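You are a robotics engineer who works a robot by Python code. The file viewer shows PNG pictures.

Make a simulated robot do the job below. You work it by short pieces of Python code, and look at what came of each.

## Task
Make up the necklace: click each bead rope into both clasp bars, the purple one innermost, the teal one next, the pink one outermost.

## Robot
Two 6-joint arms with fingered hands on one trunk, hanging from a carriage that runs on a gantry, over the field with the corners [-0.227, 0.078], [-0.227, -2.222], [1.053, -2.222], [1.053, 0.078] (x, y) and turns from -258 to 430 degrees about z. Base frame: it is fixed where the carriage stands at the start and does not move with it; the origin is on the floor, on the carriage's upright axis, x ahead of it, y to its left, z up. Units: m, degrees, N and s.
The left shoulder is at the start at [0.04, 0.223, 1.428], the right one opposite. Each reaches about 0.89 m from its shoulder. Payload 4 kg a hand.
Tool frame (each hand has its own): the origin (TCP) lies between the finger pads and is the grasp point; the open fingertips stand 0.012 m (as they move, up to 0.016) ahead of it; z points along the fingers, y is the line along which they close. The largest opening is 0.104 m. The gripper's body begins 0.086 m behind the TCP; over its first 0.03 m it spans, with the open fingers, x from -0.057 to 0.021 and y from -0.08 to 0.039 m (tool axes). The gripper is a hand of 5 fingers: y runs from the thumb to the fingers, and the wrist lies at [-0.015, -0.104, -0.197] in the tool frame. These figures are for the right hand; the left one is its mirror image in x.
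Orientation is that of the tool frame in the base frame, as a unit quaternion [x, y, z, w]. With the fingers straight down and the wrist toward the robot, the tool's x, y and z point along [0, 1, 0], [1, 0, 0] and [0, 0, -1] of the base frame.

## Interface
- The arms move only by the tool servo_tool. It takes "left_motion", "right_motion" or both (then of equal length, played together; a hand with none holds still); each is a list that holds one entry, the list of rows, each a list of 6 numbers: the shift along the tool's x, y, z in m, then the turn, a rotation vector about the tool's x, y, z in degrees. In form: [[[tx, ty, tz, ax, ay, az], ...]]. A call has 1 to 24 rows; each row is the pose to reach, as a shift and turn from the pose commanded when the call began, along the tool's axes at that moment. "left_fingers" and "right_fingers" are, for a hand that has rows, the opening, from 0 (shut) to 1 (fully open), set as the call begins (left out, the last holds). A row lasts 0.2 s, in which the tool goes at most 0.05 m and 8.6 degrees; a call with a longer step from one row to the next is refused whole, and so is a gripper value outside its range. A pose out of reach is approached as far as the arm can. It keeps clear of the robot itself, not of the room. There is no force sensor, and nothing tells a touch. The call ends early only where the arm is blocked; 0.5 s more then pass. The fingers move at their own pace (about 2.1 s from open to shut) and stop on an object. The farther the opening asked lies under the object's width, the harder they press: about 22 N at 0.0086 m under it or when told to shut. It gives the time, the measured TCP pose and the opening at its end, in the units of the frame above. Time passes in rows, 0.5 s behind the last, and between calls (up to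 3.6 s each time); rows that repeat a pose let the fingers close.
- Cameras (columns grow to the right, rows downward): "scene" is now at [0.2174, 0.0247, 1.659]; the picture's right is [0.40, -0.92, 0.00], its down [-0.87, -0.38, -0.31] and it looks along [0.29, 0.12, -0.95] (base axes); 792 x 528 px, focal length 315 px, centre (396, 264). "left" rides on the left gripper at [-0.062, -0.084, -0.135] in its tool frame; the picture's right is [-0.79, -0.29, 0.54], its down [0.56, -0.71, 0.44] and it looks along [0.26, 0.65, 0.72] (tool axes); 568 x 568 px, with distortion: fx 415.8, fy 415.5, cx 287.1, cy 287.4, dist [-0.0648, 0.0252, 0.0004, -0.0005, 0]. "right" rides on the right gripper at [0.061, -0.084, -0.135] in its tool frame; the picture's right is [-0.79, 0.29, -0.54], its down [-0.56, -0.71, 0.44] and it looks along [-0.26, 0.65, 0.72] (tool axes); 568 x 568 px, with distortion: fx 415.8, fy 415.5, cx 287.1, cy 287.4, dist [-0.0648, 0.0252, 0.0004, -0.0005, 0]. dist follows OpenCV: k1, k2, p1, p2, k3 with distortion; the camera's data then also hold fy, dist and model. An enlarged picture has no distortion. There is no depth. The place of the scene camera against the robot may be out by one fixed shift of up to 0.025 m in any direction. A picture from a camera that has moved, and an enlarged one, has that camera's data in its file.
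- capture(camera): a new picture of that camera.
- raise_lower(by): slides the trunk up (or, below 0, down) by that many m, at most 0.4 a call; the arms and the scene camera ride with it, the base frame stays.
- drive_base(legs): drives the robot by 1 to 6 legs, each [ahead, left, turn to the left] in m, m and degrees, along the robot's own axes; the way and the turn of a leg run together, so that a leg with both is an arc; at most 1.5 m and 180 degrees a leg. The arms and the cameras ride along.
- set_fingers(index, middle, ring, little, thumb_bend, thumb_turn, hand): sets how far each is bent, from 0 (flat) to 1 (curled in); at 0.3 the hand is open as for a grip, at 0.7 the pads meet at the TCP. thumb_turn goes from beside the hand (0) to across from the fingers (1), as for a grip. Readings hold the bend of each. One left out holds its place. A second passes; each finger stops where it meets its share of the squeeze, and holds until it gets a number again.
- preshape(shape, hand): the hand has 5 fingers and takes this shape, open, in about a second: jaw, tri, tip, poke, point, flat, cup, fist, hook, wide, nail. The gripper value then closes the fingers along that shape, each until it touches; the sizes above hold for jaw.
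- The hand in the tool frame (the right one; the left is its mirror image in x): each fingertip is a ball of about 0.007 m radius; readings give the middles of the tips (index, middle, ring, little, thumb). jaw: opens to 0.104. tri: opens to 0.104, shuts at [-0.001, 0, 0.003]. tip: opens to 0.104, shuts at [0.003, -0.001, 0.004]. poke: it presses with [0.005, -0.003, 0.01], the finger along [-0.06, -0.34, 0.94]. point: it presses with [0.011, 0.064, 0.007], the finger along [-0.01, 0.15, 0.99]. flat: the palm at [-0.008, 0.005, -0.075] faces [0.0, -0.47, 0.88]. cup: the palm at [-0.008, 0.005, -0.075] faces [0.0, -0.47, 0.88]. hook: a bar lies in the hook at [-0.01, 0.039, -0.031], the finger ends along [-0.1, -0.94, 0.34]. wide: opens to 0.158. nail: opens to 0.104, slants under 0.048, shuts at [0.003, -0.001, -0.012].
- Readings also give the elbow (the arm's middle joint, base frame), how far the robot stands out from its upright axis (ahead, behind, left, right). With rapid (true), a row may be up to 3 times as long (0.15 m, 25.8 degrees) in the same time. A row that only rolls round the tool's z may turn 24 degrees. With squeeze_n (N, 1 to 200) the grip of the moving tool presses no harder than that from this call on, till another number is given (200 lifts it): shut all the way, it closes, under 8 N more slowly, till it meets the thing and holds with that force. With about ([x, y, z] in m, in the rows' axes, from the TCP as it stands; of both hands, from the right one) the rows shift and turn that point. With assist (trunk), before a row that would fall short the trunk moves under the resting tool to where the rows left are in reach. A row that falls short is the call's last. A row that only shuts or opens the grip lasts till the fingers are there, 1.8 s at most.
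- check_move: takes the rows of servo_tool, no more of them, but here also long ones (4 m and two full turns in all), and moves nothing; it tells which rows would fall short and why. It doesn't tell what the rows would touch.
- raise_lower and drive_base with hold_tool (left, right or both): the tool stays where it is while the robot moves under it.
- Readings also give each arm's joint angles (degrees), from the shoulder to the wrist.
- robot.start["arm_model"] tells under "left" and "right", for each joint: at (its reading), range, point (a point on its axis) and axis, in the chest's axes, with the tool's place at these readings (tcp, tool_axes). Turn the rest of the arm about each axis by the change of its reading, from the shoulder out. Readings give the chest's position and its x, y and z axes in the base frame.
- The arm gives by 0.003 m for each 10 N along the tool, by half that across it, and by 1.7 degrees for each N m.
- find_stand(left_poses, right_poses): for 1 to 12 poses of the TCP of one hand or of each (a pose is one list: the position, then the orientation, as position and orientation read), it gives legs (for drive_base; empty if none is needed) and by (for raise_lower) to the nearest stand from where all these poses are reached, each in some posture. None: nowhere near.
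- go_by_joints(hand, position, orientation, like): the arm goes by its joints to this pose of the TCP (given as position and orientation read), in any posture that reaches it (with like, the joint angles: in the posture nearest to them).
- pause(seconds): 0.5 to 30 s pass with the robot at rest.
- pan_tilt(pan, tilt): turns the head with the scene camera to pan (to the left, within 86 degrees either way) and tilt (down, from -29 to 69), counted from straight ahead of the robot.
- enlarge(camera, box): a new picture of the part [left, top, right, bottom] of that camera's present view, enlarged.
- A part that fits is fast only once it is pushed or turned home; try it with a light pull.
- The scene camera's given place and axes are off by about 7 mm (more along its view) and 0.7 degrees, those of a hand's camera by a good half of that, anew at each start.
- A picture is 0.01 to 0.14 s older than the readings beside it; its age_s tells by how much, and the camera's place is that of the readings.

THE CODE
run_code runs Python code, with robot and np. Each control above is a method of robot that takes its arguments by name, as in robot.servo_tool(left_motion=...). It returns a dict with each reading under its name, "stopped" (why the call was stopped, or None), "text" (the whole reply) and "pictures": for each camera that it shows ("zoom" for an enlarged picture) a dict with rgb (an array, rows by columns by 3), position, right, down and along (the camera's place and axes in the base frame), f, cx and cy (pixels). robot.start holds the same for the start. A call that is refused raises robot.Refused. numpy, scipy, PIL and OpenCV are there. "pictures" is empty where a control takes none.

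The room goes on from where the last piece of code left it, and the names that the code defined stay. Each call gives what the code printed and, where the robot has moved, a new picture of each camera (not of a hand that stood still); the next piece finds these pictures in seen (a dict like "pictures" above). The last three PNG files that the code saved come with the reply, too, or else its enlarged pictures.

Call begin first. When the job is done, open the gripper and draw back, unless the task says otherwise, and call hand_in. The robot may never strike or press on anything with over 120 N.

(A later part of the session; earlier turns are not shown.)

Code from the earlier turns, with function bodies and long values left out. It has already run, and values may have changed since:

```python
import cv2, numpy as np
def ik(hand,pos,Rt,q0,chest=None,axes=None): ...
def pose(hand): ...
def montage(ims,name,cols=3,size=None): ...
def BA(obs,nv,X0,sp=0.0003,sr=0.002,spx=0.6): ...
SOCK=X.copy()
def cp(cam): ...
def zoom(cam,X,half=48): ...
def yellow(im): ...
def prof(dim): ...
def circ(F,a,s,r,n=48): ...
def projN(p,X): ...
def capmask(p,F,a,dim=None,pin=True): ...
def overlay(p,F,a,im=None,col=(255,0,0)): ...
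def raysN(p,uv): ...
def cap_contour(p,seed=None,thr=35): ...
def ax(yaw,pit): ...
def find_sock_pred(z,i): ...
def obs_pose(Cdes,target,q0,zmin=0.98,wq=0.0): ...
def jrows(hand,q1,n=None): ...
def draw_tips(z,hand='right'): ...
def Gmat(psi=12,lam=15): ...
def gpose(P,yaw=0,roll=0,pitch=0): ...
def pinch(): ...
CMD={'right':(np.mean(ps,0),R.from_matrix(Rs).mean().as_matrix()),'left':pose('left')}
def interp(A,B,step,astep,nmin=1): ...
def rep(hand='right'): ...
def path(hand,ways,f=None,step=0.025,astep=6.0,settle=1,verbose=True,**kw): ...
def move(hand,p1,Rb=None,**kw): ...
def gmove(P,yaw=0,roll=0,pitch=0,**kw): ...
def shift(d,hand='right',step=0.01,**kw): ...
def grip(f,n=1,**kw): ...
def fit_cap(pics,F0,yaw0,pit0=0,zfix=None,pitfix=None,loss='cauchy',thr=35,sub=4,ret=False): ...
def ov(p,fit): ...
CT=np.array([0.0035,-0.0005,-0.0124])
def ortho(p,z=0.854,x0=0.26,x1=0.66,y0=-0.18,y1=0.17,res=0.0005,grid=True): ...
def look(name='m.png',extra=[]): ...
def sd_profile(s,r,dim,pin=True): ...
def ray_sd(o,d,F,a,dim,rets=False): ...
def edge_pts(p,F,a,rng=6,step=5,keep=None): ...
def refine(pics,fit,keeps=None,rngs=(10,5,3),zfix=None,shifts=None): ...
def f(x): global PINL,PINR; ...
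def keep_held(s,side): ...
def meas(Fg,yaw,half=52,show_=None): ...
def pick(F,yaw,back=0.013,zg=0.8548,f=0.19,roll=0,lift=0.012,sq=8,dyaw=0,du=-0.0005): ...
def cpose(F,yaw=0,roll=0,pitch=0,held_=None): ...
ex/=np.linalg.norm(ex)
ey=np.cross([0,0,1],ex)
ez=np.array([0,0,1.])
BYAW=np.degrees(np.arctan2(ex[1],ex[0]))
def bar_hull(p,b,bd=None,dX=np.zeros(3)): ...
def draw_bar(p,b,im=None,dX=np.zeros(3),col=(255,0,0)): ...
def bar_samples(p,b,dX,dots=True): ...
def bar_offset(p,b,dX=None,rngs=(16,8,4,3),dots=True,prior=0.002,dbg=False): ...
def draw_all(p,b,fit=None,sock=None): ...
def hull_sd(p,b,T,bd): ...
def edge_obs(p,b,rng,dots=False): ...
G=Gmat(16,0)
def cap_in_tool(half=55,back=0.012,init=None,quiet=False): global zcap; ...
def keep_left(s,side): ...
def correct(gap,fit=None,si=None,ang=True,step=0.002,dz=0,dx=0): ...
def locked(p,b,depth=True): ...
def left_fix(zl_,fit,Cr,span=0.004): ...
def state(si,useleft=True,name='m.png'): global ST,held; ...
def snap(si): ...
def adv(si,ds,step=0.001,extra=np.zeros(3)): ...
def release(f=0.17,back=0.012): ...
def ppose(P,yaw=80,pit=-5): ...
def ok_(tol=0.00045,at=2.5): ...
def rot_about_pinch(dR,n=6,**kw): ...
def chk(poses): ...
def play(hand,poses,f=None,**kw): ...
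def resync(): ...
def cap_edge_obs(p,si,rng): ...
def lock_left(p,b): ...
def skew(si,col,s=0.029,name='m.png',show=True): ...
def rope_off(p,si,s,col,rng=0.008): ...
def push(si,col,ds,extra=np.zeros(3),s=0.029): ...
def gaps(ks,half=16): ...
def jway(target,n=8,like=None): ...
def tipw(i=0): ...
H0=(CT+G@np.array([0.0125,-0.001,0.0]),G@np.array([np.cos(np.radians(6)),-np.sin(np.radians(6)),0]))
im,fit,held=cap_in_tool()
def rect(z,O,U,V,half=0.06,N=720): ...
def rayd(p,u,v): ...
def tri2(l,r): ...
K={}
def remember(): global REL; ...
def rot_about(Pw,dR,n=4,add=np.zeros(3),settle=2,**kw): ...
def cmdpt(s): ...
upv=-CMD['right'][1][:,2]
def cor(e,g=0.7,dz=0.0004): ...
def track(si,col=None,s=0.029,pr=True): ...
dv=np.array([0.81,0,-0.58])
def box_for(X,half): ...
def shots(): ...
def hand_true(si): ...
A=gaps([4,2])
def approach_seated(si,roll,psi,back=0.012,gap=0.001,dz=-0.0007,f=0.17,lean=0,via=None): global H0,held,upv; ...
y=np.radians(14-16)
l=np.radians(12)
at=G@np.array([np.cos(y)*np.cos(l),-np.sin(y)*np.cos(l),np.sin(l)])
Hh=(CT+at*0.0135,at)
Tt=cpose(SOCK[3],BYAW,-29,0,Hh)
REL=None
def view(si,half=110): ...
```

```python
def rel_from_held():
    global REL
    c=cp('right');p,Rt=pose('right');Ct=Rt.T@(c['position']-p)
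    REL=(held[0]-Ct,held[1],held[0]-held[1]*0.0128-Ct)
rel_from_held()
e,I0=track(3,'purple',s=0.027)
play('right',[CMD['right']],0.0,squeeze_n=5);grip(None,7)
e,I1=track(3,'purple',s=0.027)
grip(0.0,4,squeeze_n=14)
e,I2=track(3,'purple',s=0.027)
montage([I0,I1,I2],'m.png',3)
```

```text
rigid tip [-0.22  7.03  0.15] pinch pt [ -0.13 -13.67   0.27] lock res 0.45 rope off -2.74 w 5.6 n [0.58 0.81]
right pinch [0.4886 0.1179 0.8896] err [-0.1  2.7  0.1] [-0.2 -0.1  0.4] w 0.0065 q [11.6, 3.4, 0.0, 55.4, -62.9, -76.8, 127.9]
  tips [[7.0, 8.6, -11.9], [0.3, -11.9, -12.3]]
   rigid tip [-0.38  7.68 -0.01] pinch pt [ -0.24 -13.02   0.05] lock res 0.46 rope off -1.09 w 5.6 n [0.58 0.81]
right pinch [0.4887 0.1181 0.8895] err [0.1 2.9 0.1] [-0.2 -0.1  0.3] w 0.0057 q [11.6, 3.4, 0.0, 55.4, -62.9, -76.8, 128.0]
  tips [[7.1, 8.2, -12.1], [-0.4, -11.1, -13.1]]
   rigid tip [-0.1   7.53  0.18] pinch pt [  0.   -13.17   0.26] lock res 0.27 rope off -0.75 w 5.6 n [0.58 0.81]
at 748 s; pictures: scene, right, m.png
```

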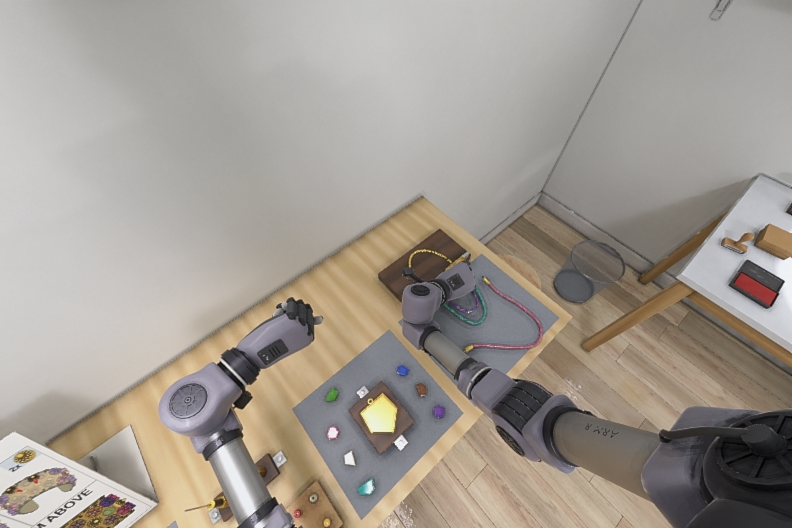

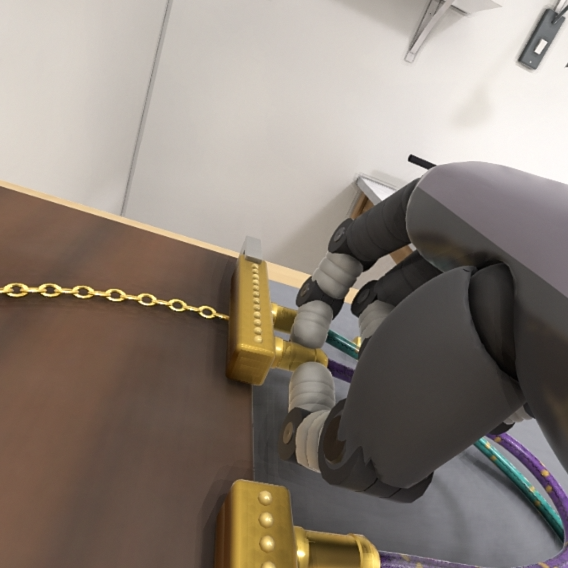

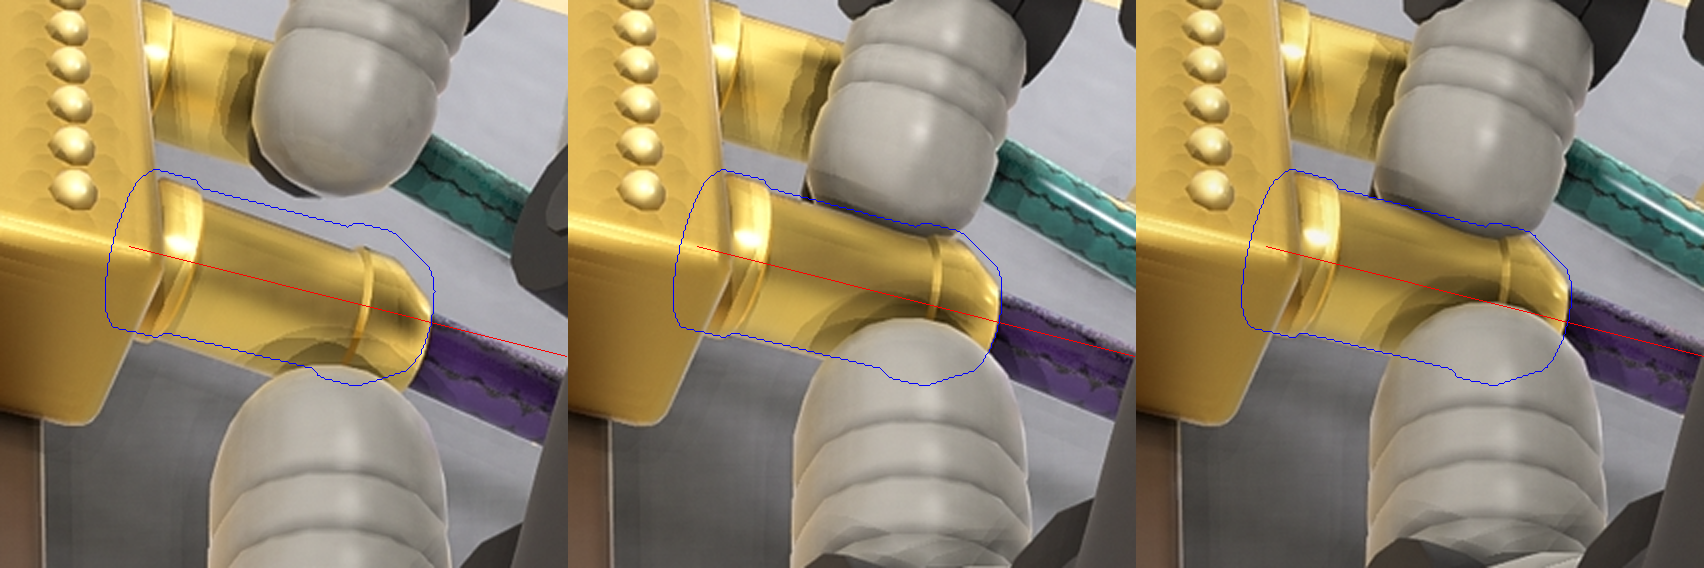

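```python
shift(ey*0.002+ez*0.0005-ex*0.0003,step=0.001,settle=2);e,I0=track(3,'purple',s=0.027)
shift(ey*0.0015-ex*0.0004,step=0.001,settle=2);e,I1=track(3,'purple',s=0.027)
shift(ey*0.0015,step=0.001,settle=2);e,I2=track(3,'purple',s=0.027)
montage([I0,I1,I2],'m.png',3)
```

```text
right pinch [0.4889 0.1187 0.8901] err [0.5 1.5 0.1] [-0.3 -0.   0.3] w 0.0055 q [11.8, 3.3, 0.0, 55.1, -62.9, -76.8, 128.0]
   rigid tip [-0.27  8.05  0.27] pinch pt [ -0.17 -12.65   0.38] lock res 0.39 rope off -0.67 w 5.6 n [0.59 0.81]
right pinch [0.4887 0.1191 0.89  ] err [0.8 0.4 0.1] [-0.2 -0.1  0.3] w 0.0054 q [11.9, 3.3, 0.0, 55.0, -62.9, -76.8, 128.1]
   rigid tip [-0.33  8.53  0.38] pinch pt [ -0.23 -12.17   0.46] lock res 0.47 rope off -0.56 w 5.6 n [0.58 0.81]
right pinch [0.489  0.1181 0.8896] err [ 1.  -2.1 -0.3] [-0.3 -0.2  0.3] w 0.0054 q [12.1, 3.3, 0.0, 54.9, -62.9, -76.8, 128.0]
   rigid tip [0.2  9.1  0.75] pinch pt [  0.29 -11.6    0.87] lock res 0.29 rope off 0.04 w 5.5 n [0.59 0.81]
at 751 s; pictures: scene, m.png
```

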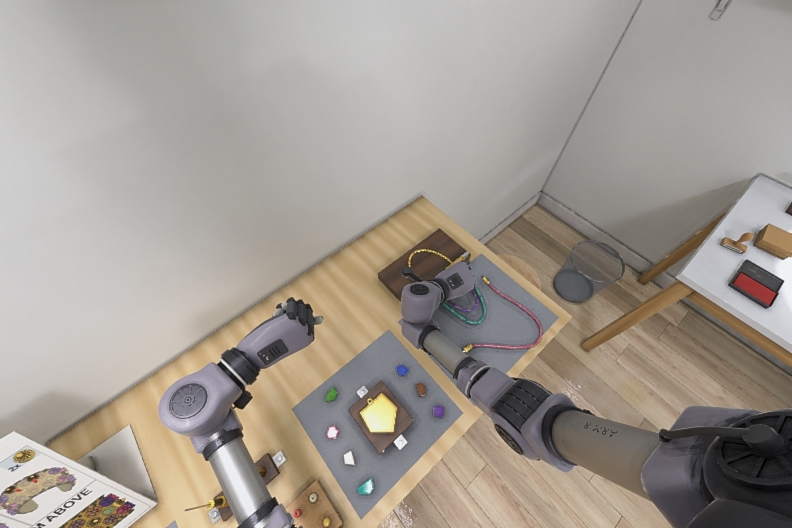

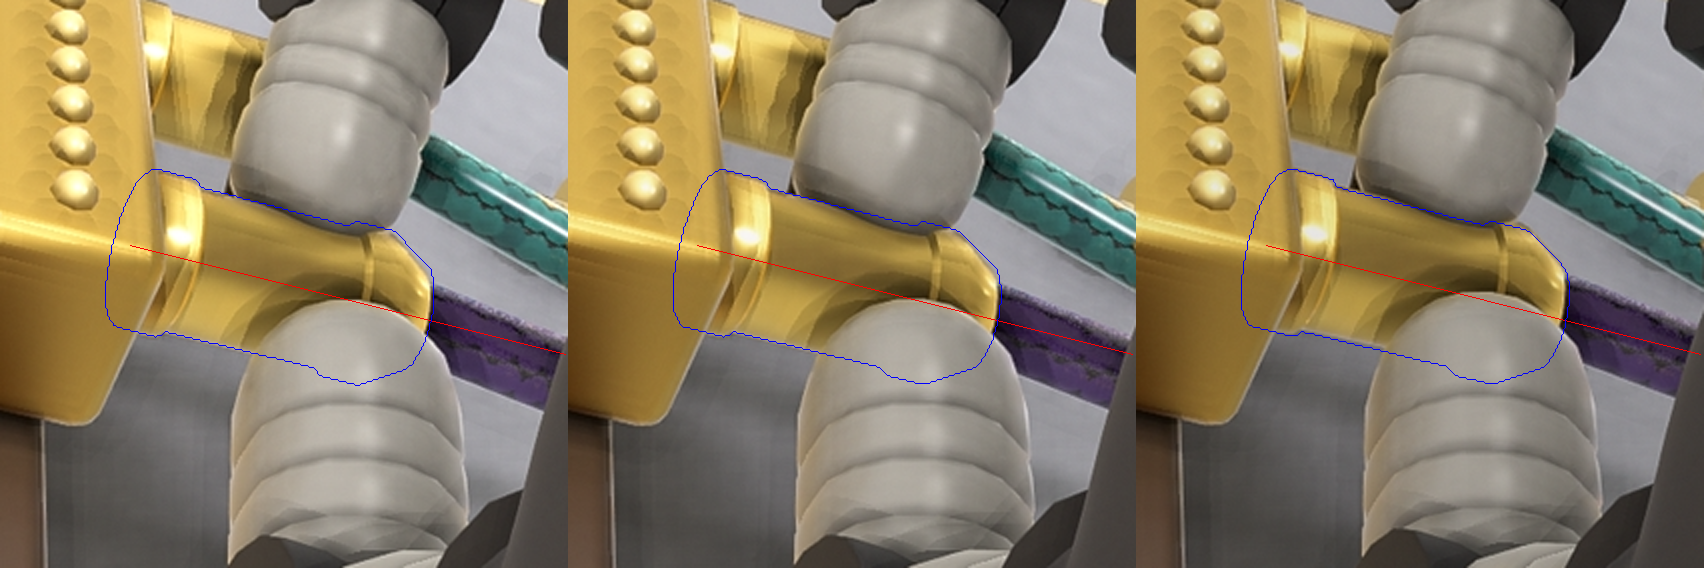

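```python
def rim(si): return zoom('right',SOCK[si]-ey*0.003,32)['rgb']
r0=rim(3)
shift(-dv*0.0013,step=0.0007,settle=2);e,I0=track(3,'purple',s=0.027);r1=rim(3)
shift(dv*0.0026,step=0.0007,settle=2);e,I1=track(3,'purple',s=0.027);r2=rim(3)
montage([r0,r1,r2,I2,I0,I1],'m.png',3)
```

```text
right pinch [0.4895 0.1183 0.8912] err [ 2.6 -1.9  0.5] [-0.3 -0.2  0.3] w 0.0055 q [12.1, 3.3, 0.0, 55.0, -62.9, -76.9, 127.9]
   rigid tip [-0.55  9.19  1.08] pinch pt [ -0.46 -11.51   1.2 ] lock res 0.5 rope off 0.30 w 5.6 n [0.59 0.81]
right pinch [0.4887 0.1202 0.89  ] err [-0.3 -0.   0.8] [-0.4 -0.1  0.2] w 0.005 q [12.0, 3.3, 0.0, 54.9, -62.9, -76.7, 128.0]
   rigid tip [-0.27  8.8   0.84] pinch pt [ -0.18 -11.9    0.97] lock res 0.44 rope off -0.49 w 5.5 n [0.59 0.81]
at 753 s; pictures: scene, m.png
```

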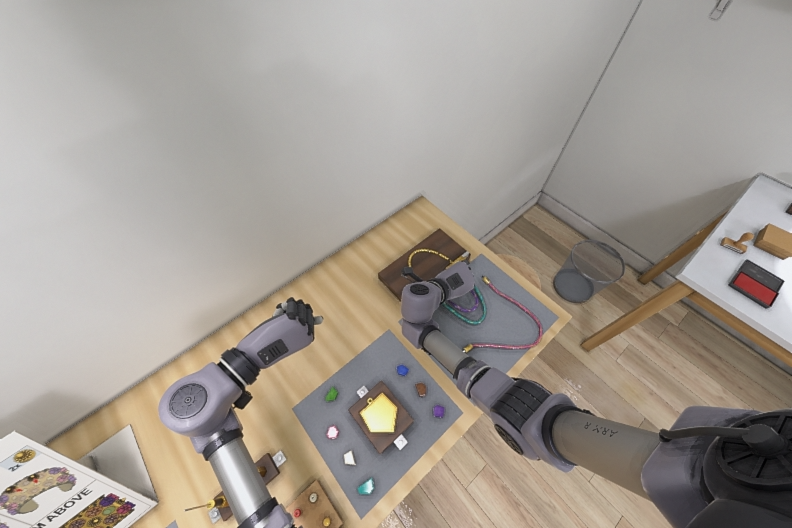

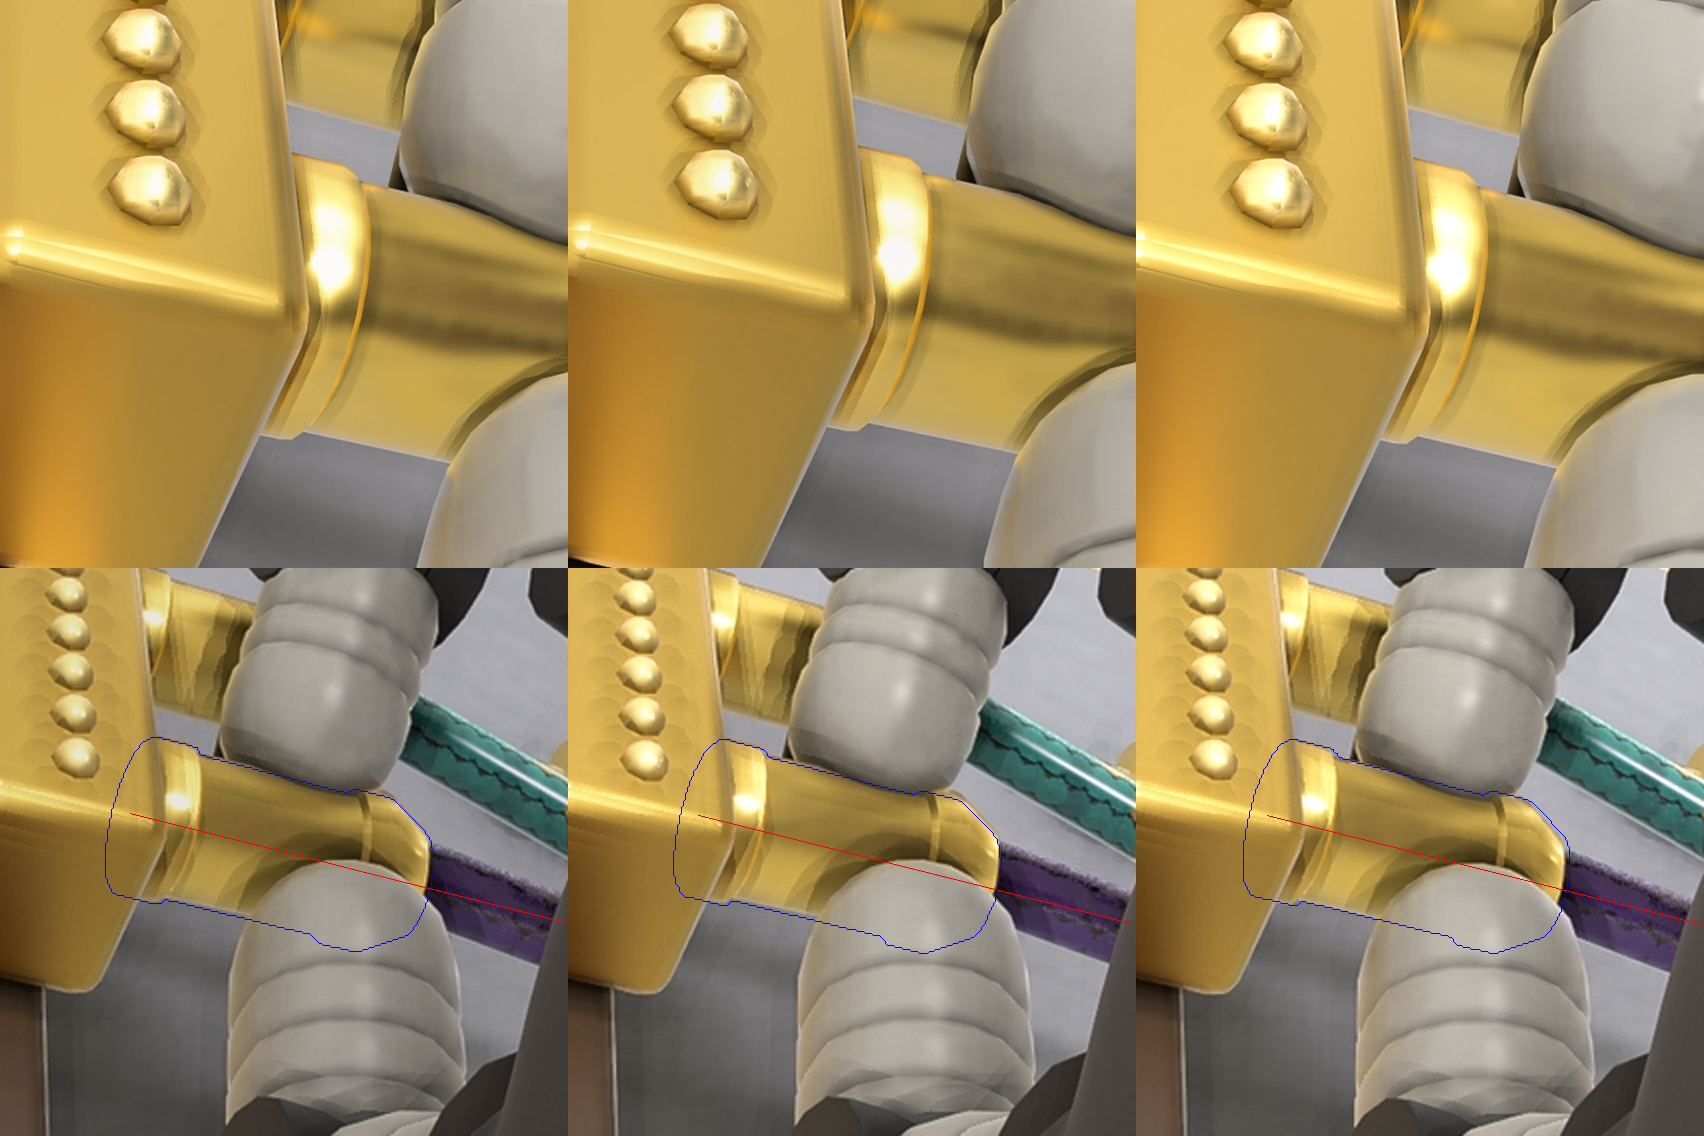

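```python
shift(-dv*0.0016+ey*0.0016,step=0.0007,settle=3);e,I0=track(3,'purple',s=0.027);r1=rim(3)
shift(-ey*0.0058,step=0.0015,settle=1);r2=rim(3)
grip(0.15,5)
up=-CMD['right'][1][:,2];p=CMD['right'][0]
path('right',[(p-ey*0.001+up*0.005,None),(p-ey*0.008+up*0.03,None),(p-ey*0.025+up*0.03+ez*0.035,None)],step=0.005)
path('right',[gpose((0.55,0.04,0.945),0,0)],step=0.015,settle=2)
A=gaps([4,2]);montage([r1,r2]+A,'m.png',2)
```

```text
right pinch [0.4886 0.1206 0.8899] err [ 0.9 -1.2 -0.2] [-0.3 -0.2  0.3] w 0.0057 q [12.3, 3.3, 0.0, 54.6, -62.9, -76.8, 128.1]
   rigid tip [-0.15  9.62  0.64] pinch pt [ -0.06 -11.08   0.75] lock res 0.43 rope off -0.34 w 5.6 n [0.59 0.81]
right pinch [0.4876 0.119  0.8894] err [-0.2  3.  -0.8] [-0.3 -0.   0.3] w 0.0053 q [11.6, 3.3, 0.0, 55.5, -62.9, -76.8, 127.9]
right pinch [0.4876 0.1188 0.8893] err [-0.1  2.8 -0.8] [-0.3 -0.2  0.4] w 0.0154 q [11.7, 3.3, 0.0, 55.4, -62.9, -76.8, 127.9]
  tips [[6.7, 13.5, -11.7], [0.6, -15.2, -14.4]]
right pinch [0.4757 0.0869 0.9522] err [1.7 2.  1.1] [-0.3 -0.2  0.4] w 0.0154 q [3.7, 2.1, 0.0, 77.5, -61.8, -84.1, 115.6]
right pinch [0.5498 0.0407 0.9454] err [-0.1  0.7  0.4] [-0.  -0.2  0.5] w 0.0154 q [3.5, 21.7, 0.0, 88.4, -14.8, -100.3, 100.6]
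at 763 s; pictures: scene, right, m.png
```

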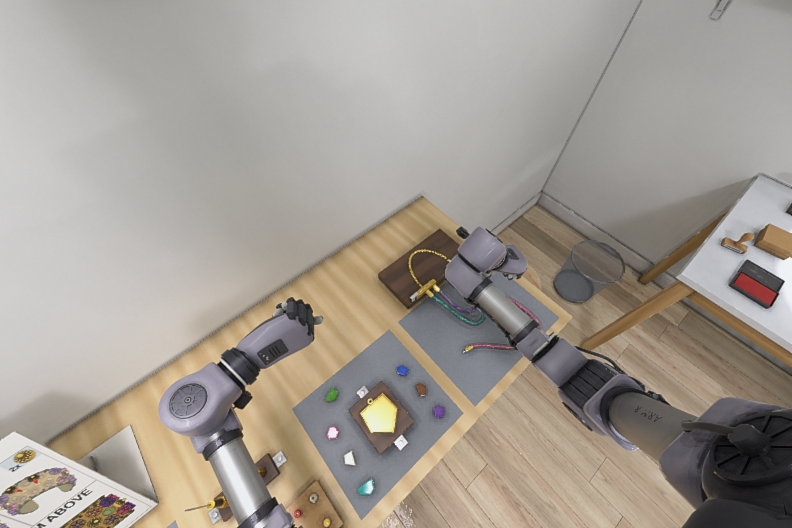

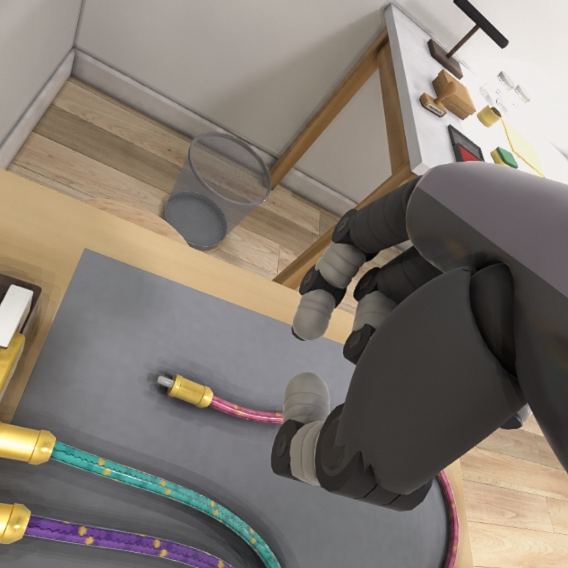

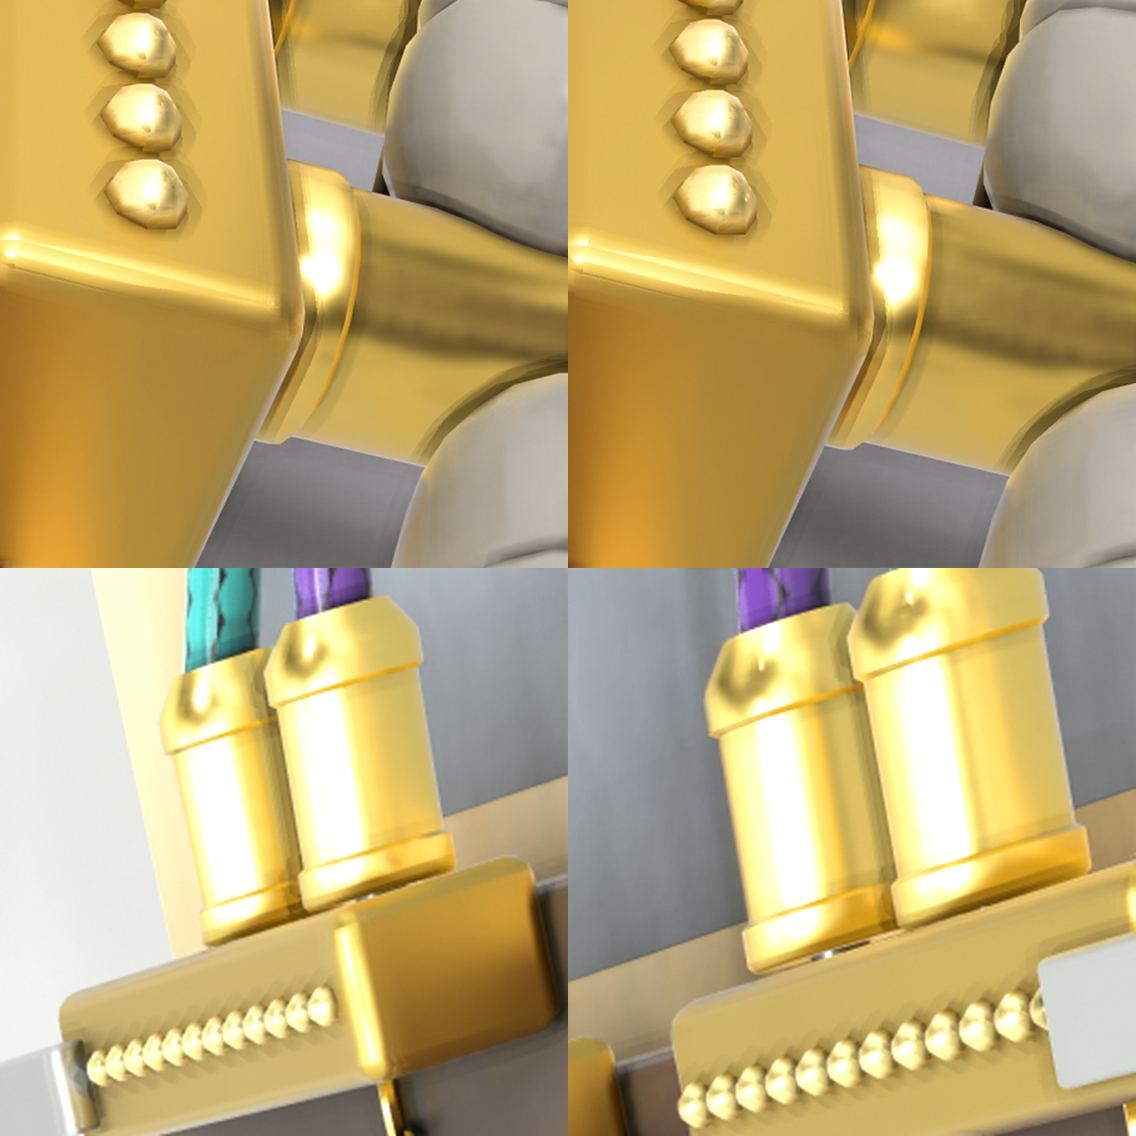

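```python
path('right',[gpose((0.563,0.04,0.915),0,0)],f=0.18,step=0.012,settle=3)
ims=[];fit=meas((0.561,0.066),-3,show_=ims)
montage(ims+[cp('right')['rgb']],'m.png',2);look('n.png',extra=[cp('right')])
```

```text
right pinch [0.565  0.0418 0.9154] err [2.1 1.8 0.4] [-0.  -0.2  0.5] w 0.0177 q [4.0, 21.7, 0.0, 81.7, -14.7, -94.3, 102.0]
cap (array([0.5593, 0.0643, 0.8562]), -7.328468745669831, -0.20375508622063251, 0.2)
at 765 s; pictures: scene, right, m.png, n.png
```

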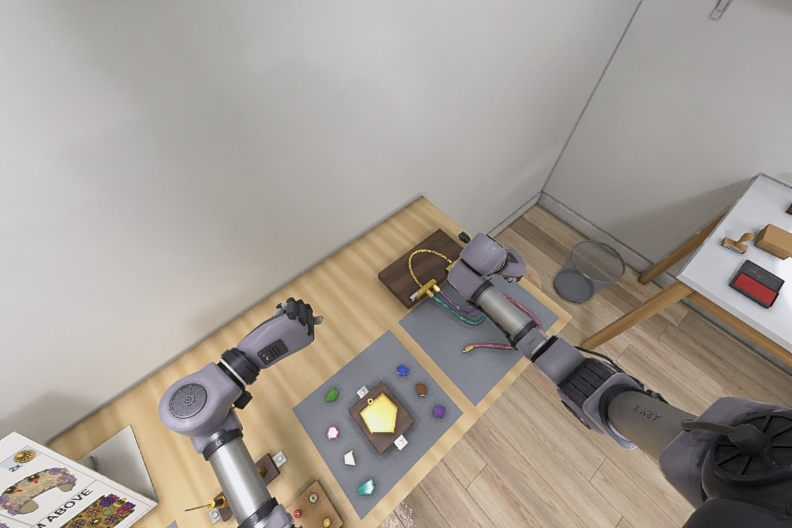

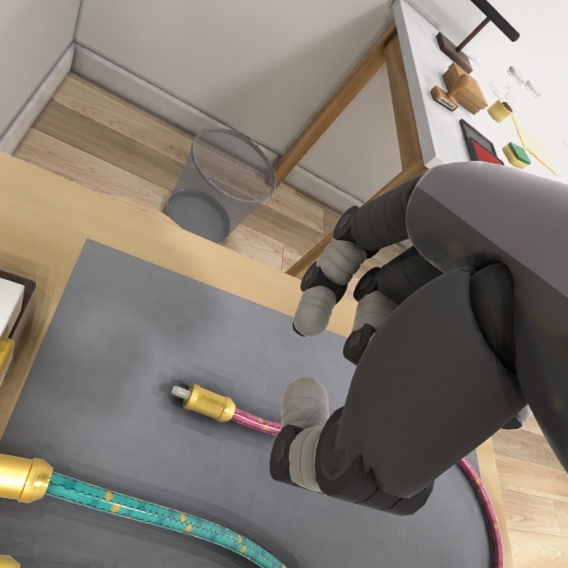

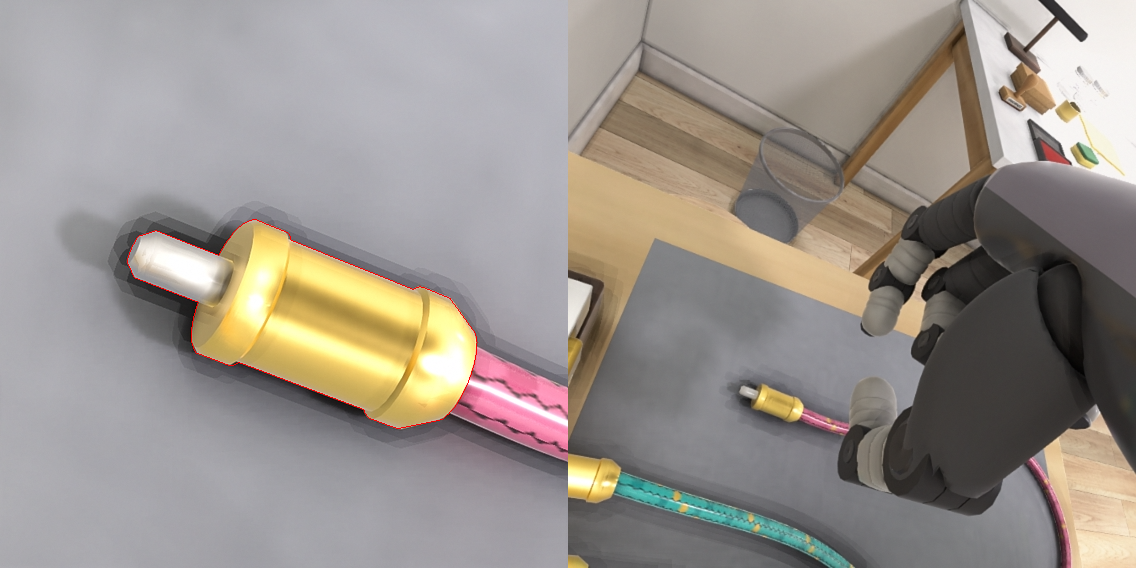

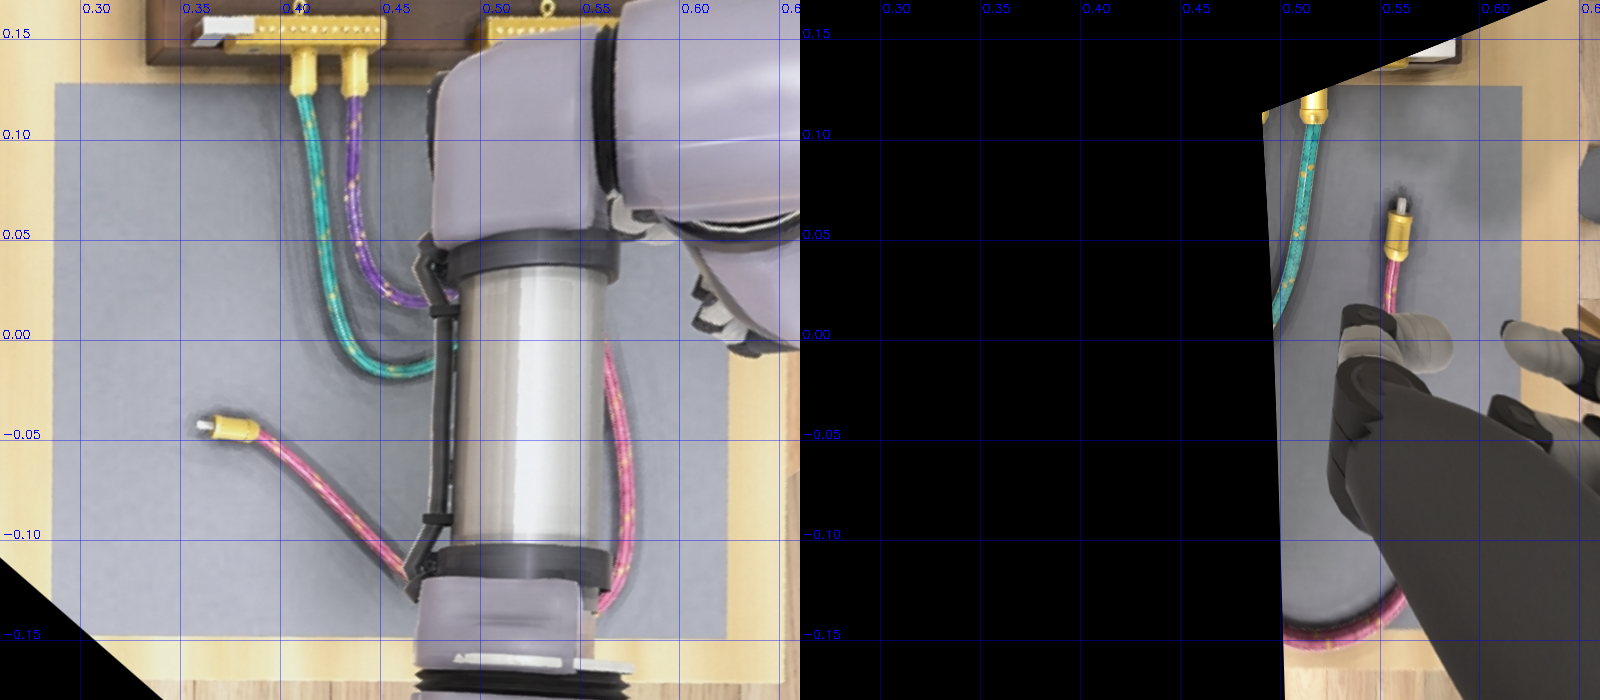

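```python
CMD['right']=(CMD['right'][0]+np.array([0.0008,0.0013,0.0002]),CMD['right'][1])
ims=pick(fit[0],fit[1],back=0.0128,f=0.17,sq=13,dyaw=-3,du=0.0)
im,fit,held=cap_in_tool()
montage([i['rgb'] for i in ims]+[im],'m.png',2)
```

```text
right pinch [0.5592 0.0535 0.8571] err [1.6 1.9 2.3] [ 0.  -0.3  0.4] w 0.0181 q [12.3, 16.9, 0.0, 61.8, -18.2, -88.3, 112.7]
right pinch [0.5593 0.0531 0.8567] err [1.7 1.5 1.9] [ 0.  -0.3  0.4] w 0.0081 q [12.3, 16.9, 0.0, 61.7, -18.1, -88.2, 112.7]
  tips [[6.9, 8.6, -12.1], [0.9, -12.8, -14.1]]
right pinch [0.5575 0.0517 0.8673] err [-0.2  0.1  0.5] [ 0.1 -0.1  0.4] w 0.0056 q [11.5, 17.4, 0.0, 65.0, -17.5, -90.6, 112.0]
  tips [[6.9, 8.1, -11.9], [-0.3, -11.1, -14.2]]
cap in grasp (a,u,down) [ 9.93 -2.29  0.58] yaw 8.0 pitch up 1.9 res 0.31 102 world [0.5569 0.0618 0.8667] [-1.9  2. ]
at 773 s; pictures: scene, right, m.png
```

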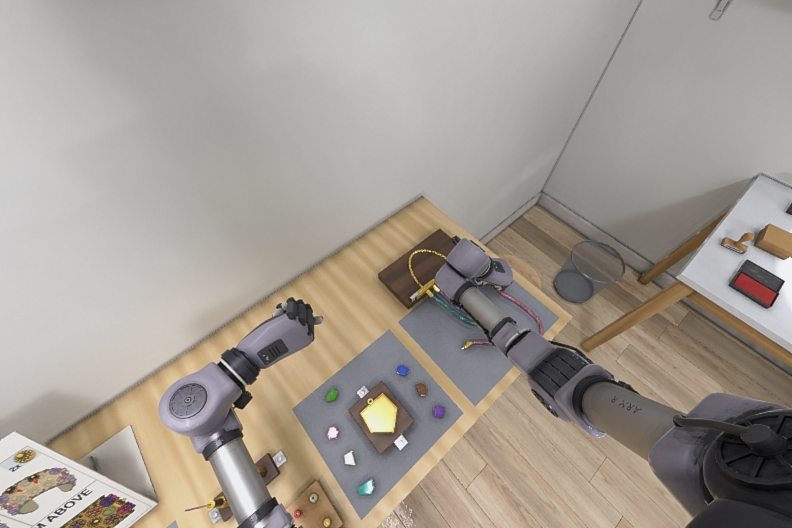

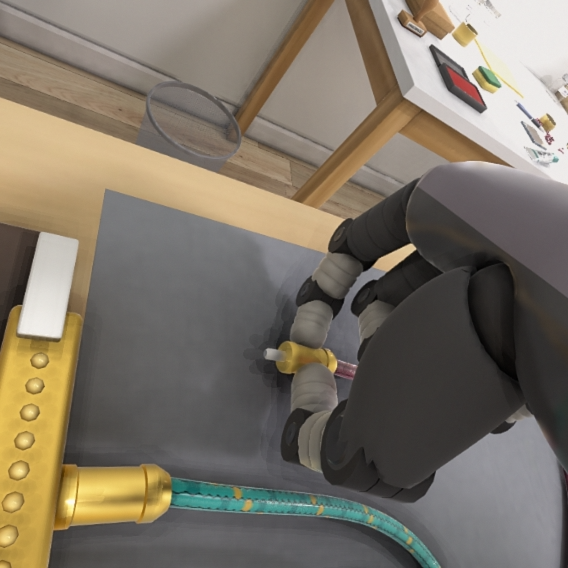

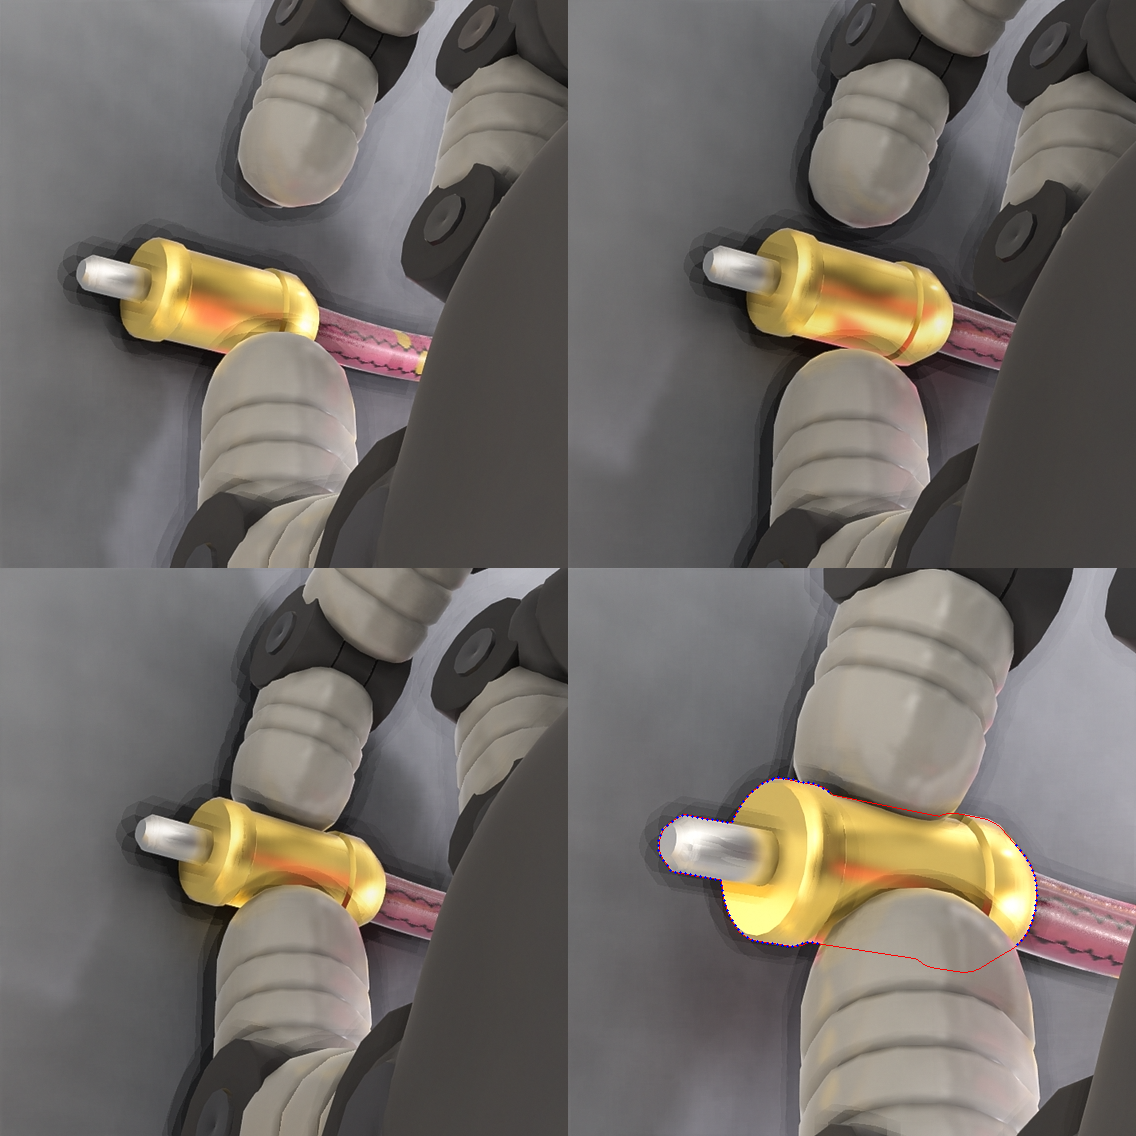

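```python
shift((0,0,-0.0115),step=0.003,settle=2)
grip(0.0,2,squeeze_n=3);grip(0.14,4)
a_=CMD['right'][1]@held[1];a_[2]=0
shift(ez*0.0015,step=0.002,settle=0,verbose=False);shift(-a_*0.003,step=0.0015,settle=1,verbose=False);shift(-ez*0.002,step=0.002,settle=2)
z1=zoom('right',pinch(),85)
play('right',[CMD['right']],0.0,squeeze_n=5);grip(None,7)
shift((0,0,0.012),step=0.004,verbose=False);grip(0.0,4,squeeze_n=14)
im,fit,held=cap_in_tool()
montage([z1['rgb'],im],'m.png',2)
```

```text
right pinch [0.5587 0.0528 0.8577] err [1.1 1.2 2.4] [ 0.  -0.3  0.4] w 0.0055 q [12.1, 16.9, 0.0, 62.1, -18.1, -88.5, 112.7]
right pinch [0.5588 0.0527 0.8578] err [1.2 1.1 2.5] [ 0.  -0.3  0.4] w 0.0063 q [12.0, 17.0, 0.0, 62.2, -18.1, -88.5, 112.7]
  tips [[6.6, 7.9, -12.0], [0.3, -11.7, -13.1]]
right pinch [0.5586 0.053  0.8574] err [1.  1.5 2.1] [ 0.1 -0.2  0.4] w 0.0147 q [12.1, 16.9, 0.0, 62.1, -18.0, -88.4, 112.7]
  tips [[6.6, 12.1, -11.8], [0.8, -17.2, -12.9]]
right pinch [0.5575 0.0501 0.858 ] err [-0.   1.5  3.2] [ 0.1 -0.1  0.4] w 0.0134 q [11.5, 17.0, 0.0, 62.9, -17.9, -88.7, 112.8]
right pinch [0.5586 0.0497 0.8558] err [1.1 1.1 1. ] [ 0.1 -0.1  0.4] w 0.0093 q [11.6, 17.0, 0.0, 62.6, -18.0, -88.5, 112.8]
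  tips [[7.3, 8.5, -13.0], [1.3, -13.7, -13.9]]
right pinch [0.5578 0.0488 0.8668] err [0.3 0.2 0. ] [ 0.1 -0.1  0.4] w 0.0048 q [10.9, 17.5, 0.0, 65.5, -17.3, -90.6, 112.1]
  tips [[7.2, 6.3, -12.6], [-1.0, -11.4, -13.7]]
cap in grasp (a,u,down) [12.16 -4.59  1.6 ] yaw 9.5 pitch up 2.3 res 0.34 101 world [0.5553 0.0615 0.8652] [-0.3  2.4]
at 784 s; pictures: scene, right, m.png
```

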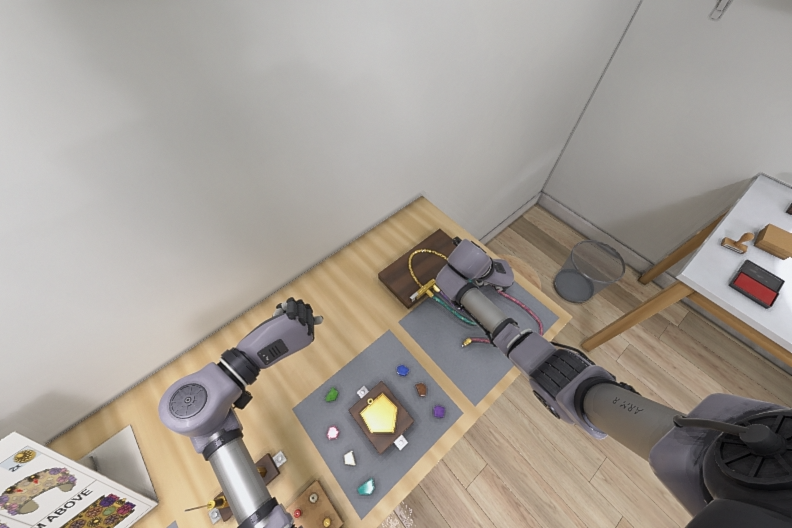

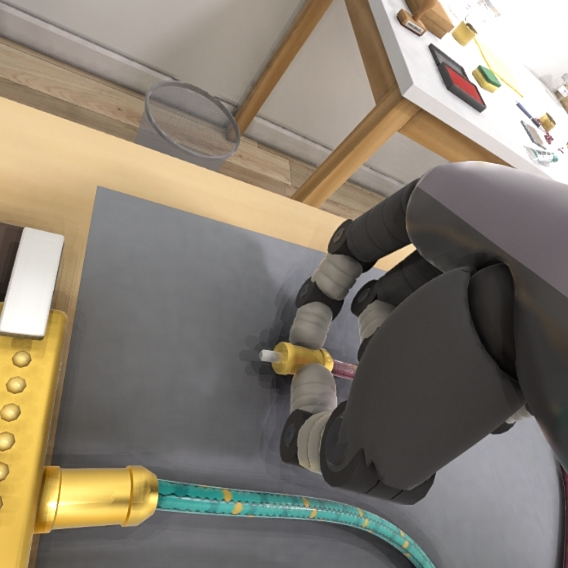

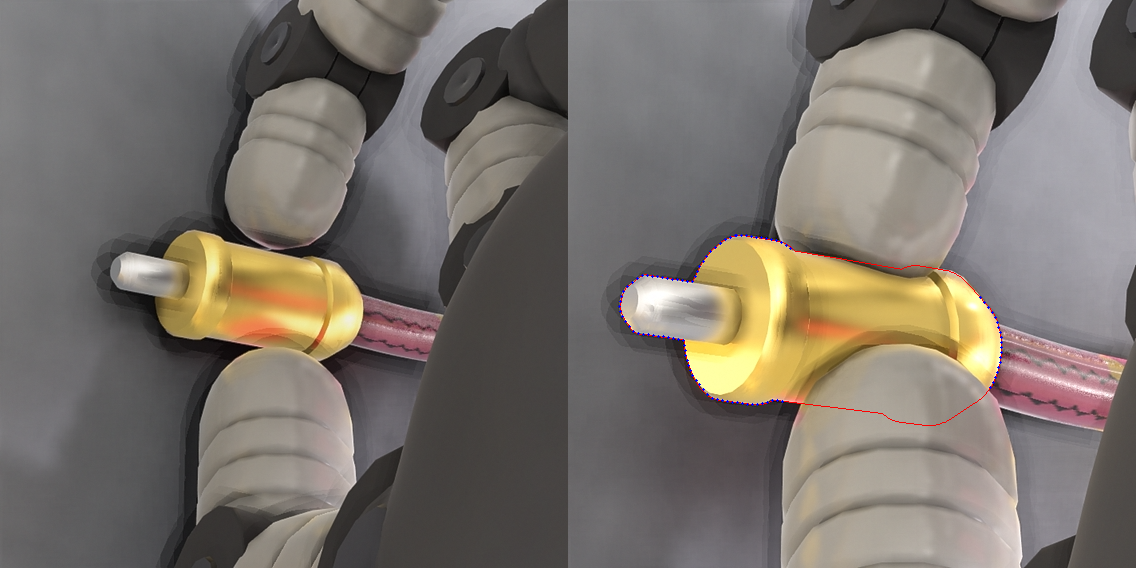

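```python
W=[cpose((0.556,0.07,0.888),0,10),cpose((0.545,0.09,0.894),BYAW,30),cpose(SOCK[5]-ey*0.024+ez*0.0015,BYAW,35)]
chk(W+[cpose(SOCK[5]+ey*0.008,BYAW,35)])
path('right',W,step=0.006,astep=4,settle=3)
state(5);print(ok_(),held)
```

```text
4 every row is in reach (array([ 40.8,  23.5,   0. ,  28.9,  13. , -89.1,  88.7]), 0.0)
right pinch [0.5387 0.0972 0.889 ] err [-1.6  0.2 -1.2] [-0.2 -0.4  0.2] w 0.0046 q [28.2, 25.9, 0.0, 49.5, 18.4, -97.5, 92.6]
lock right [ 4.   -1.03 -1.47] 0.24 left [ 0.35 -1.09  0.99] w 0.0046 cam diff [ 0.   0.  -0.1]
right only front-socket mm [ -4.18 -22.61   2.07] tip [ -4.02 -14.72   1.81] yaw,pitch [-1.2 -1.9] 0.32
left fix: depth 3.60 mm, pitch -3.0, score 13.4 (next 12.3)
both       front-socket mm [ -4.82 -24.6   -0.87] tip [ -4.65 -16.73  -1.54] yaw,pitch [-1.2 -4.9] 0.32
(np.False_, np.float64(0.016728313114835747)) (array([ 0.0145, -0.0074, -0.012 ]), array([ 0.9172, -0.3974, -0.0292]))
at 789 s; pictures: scene, right, m.png
```

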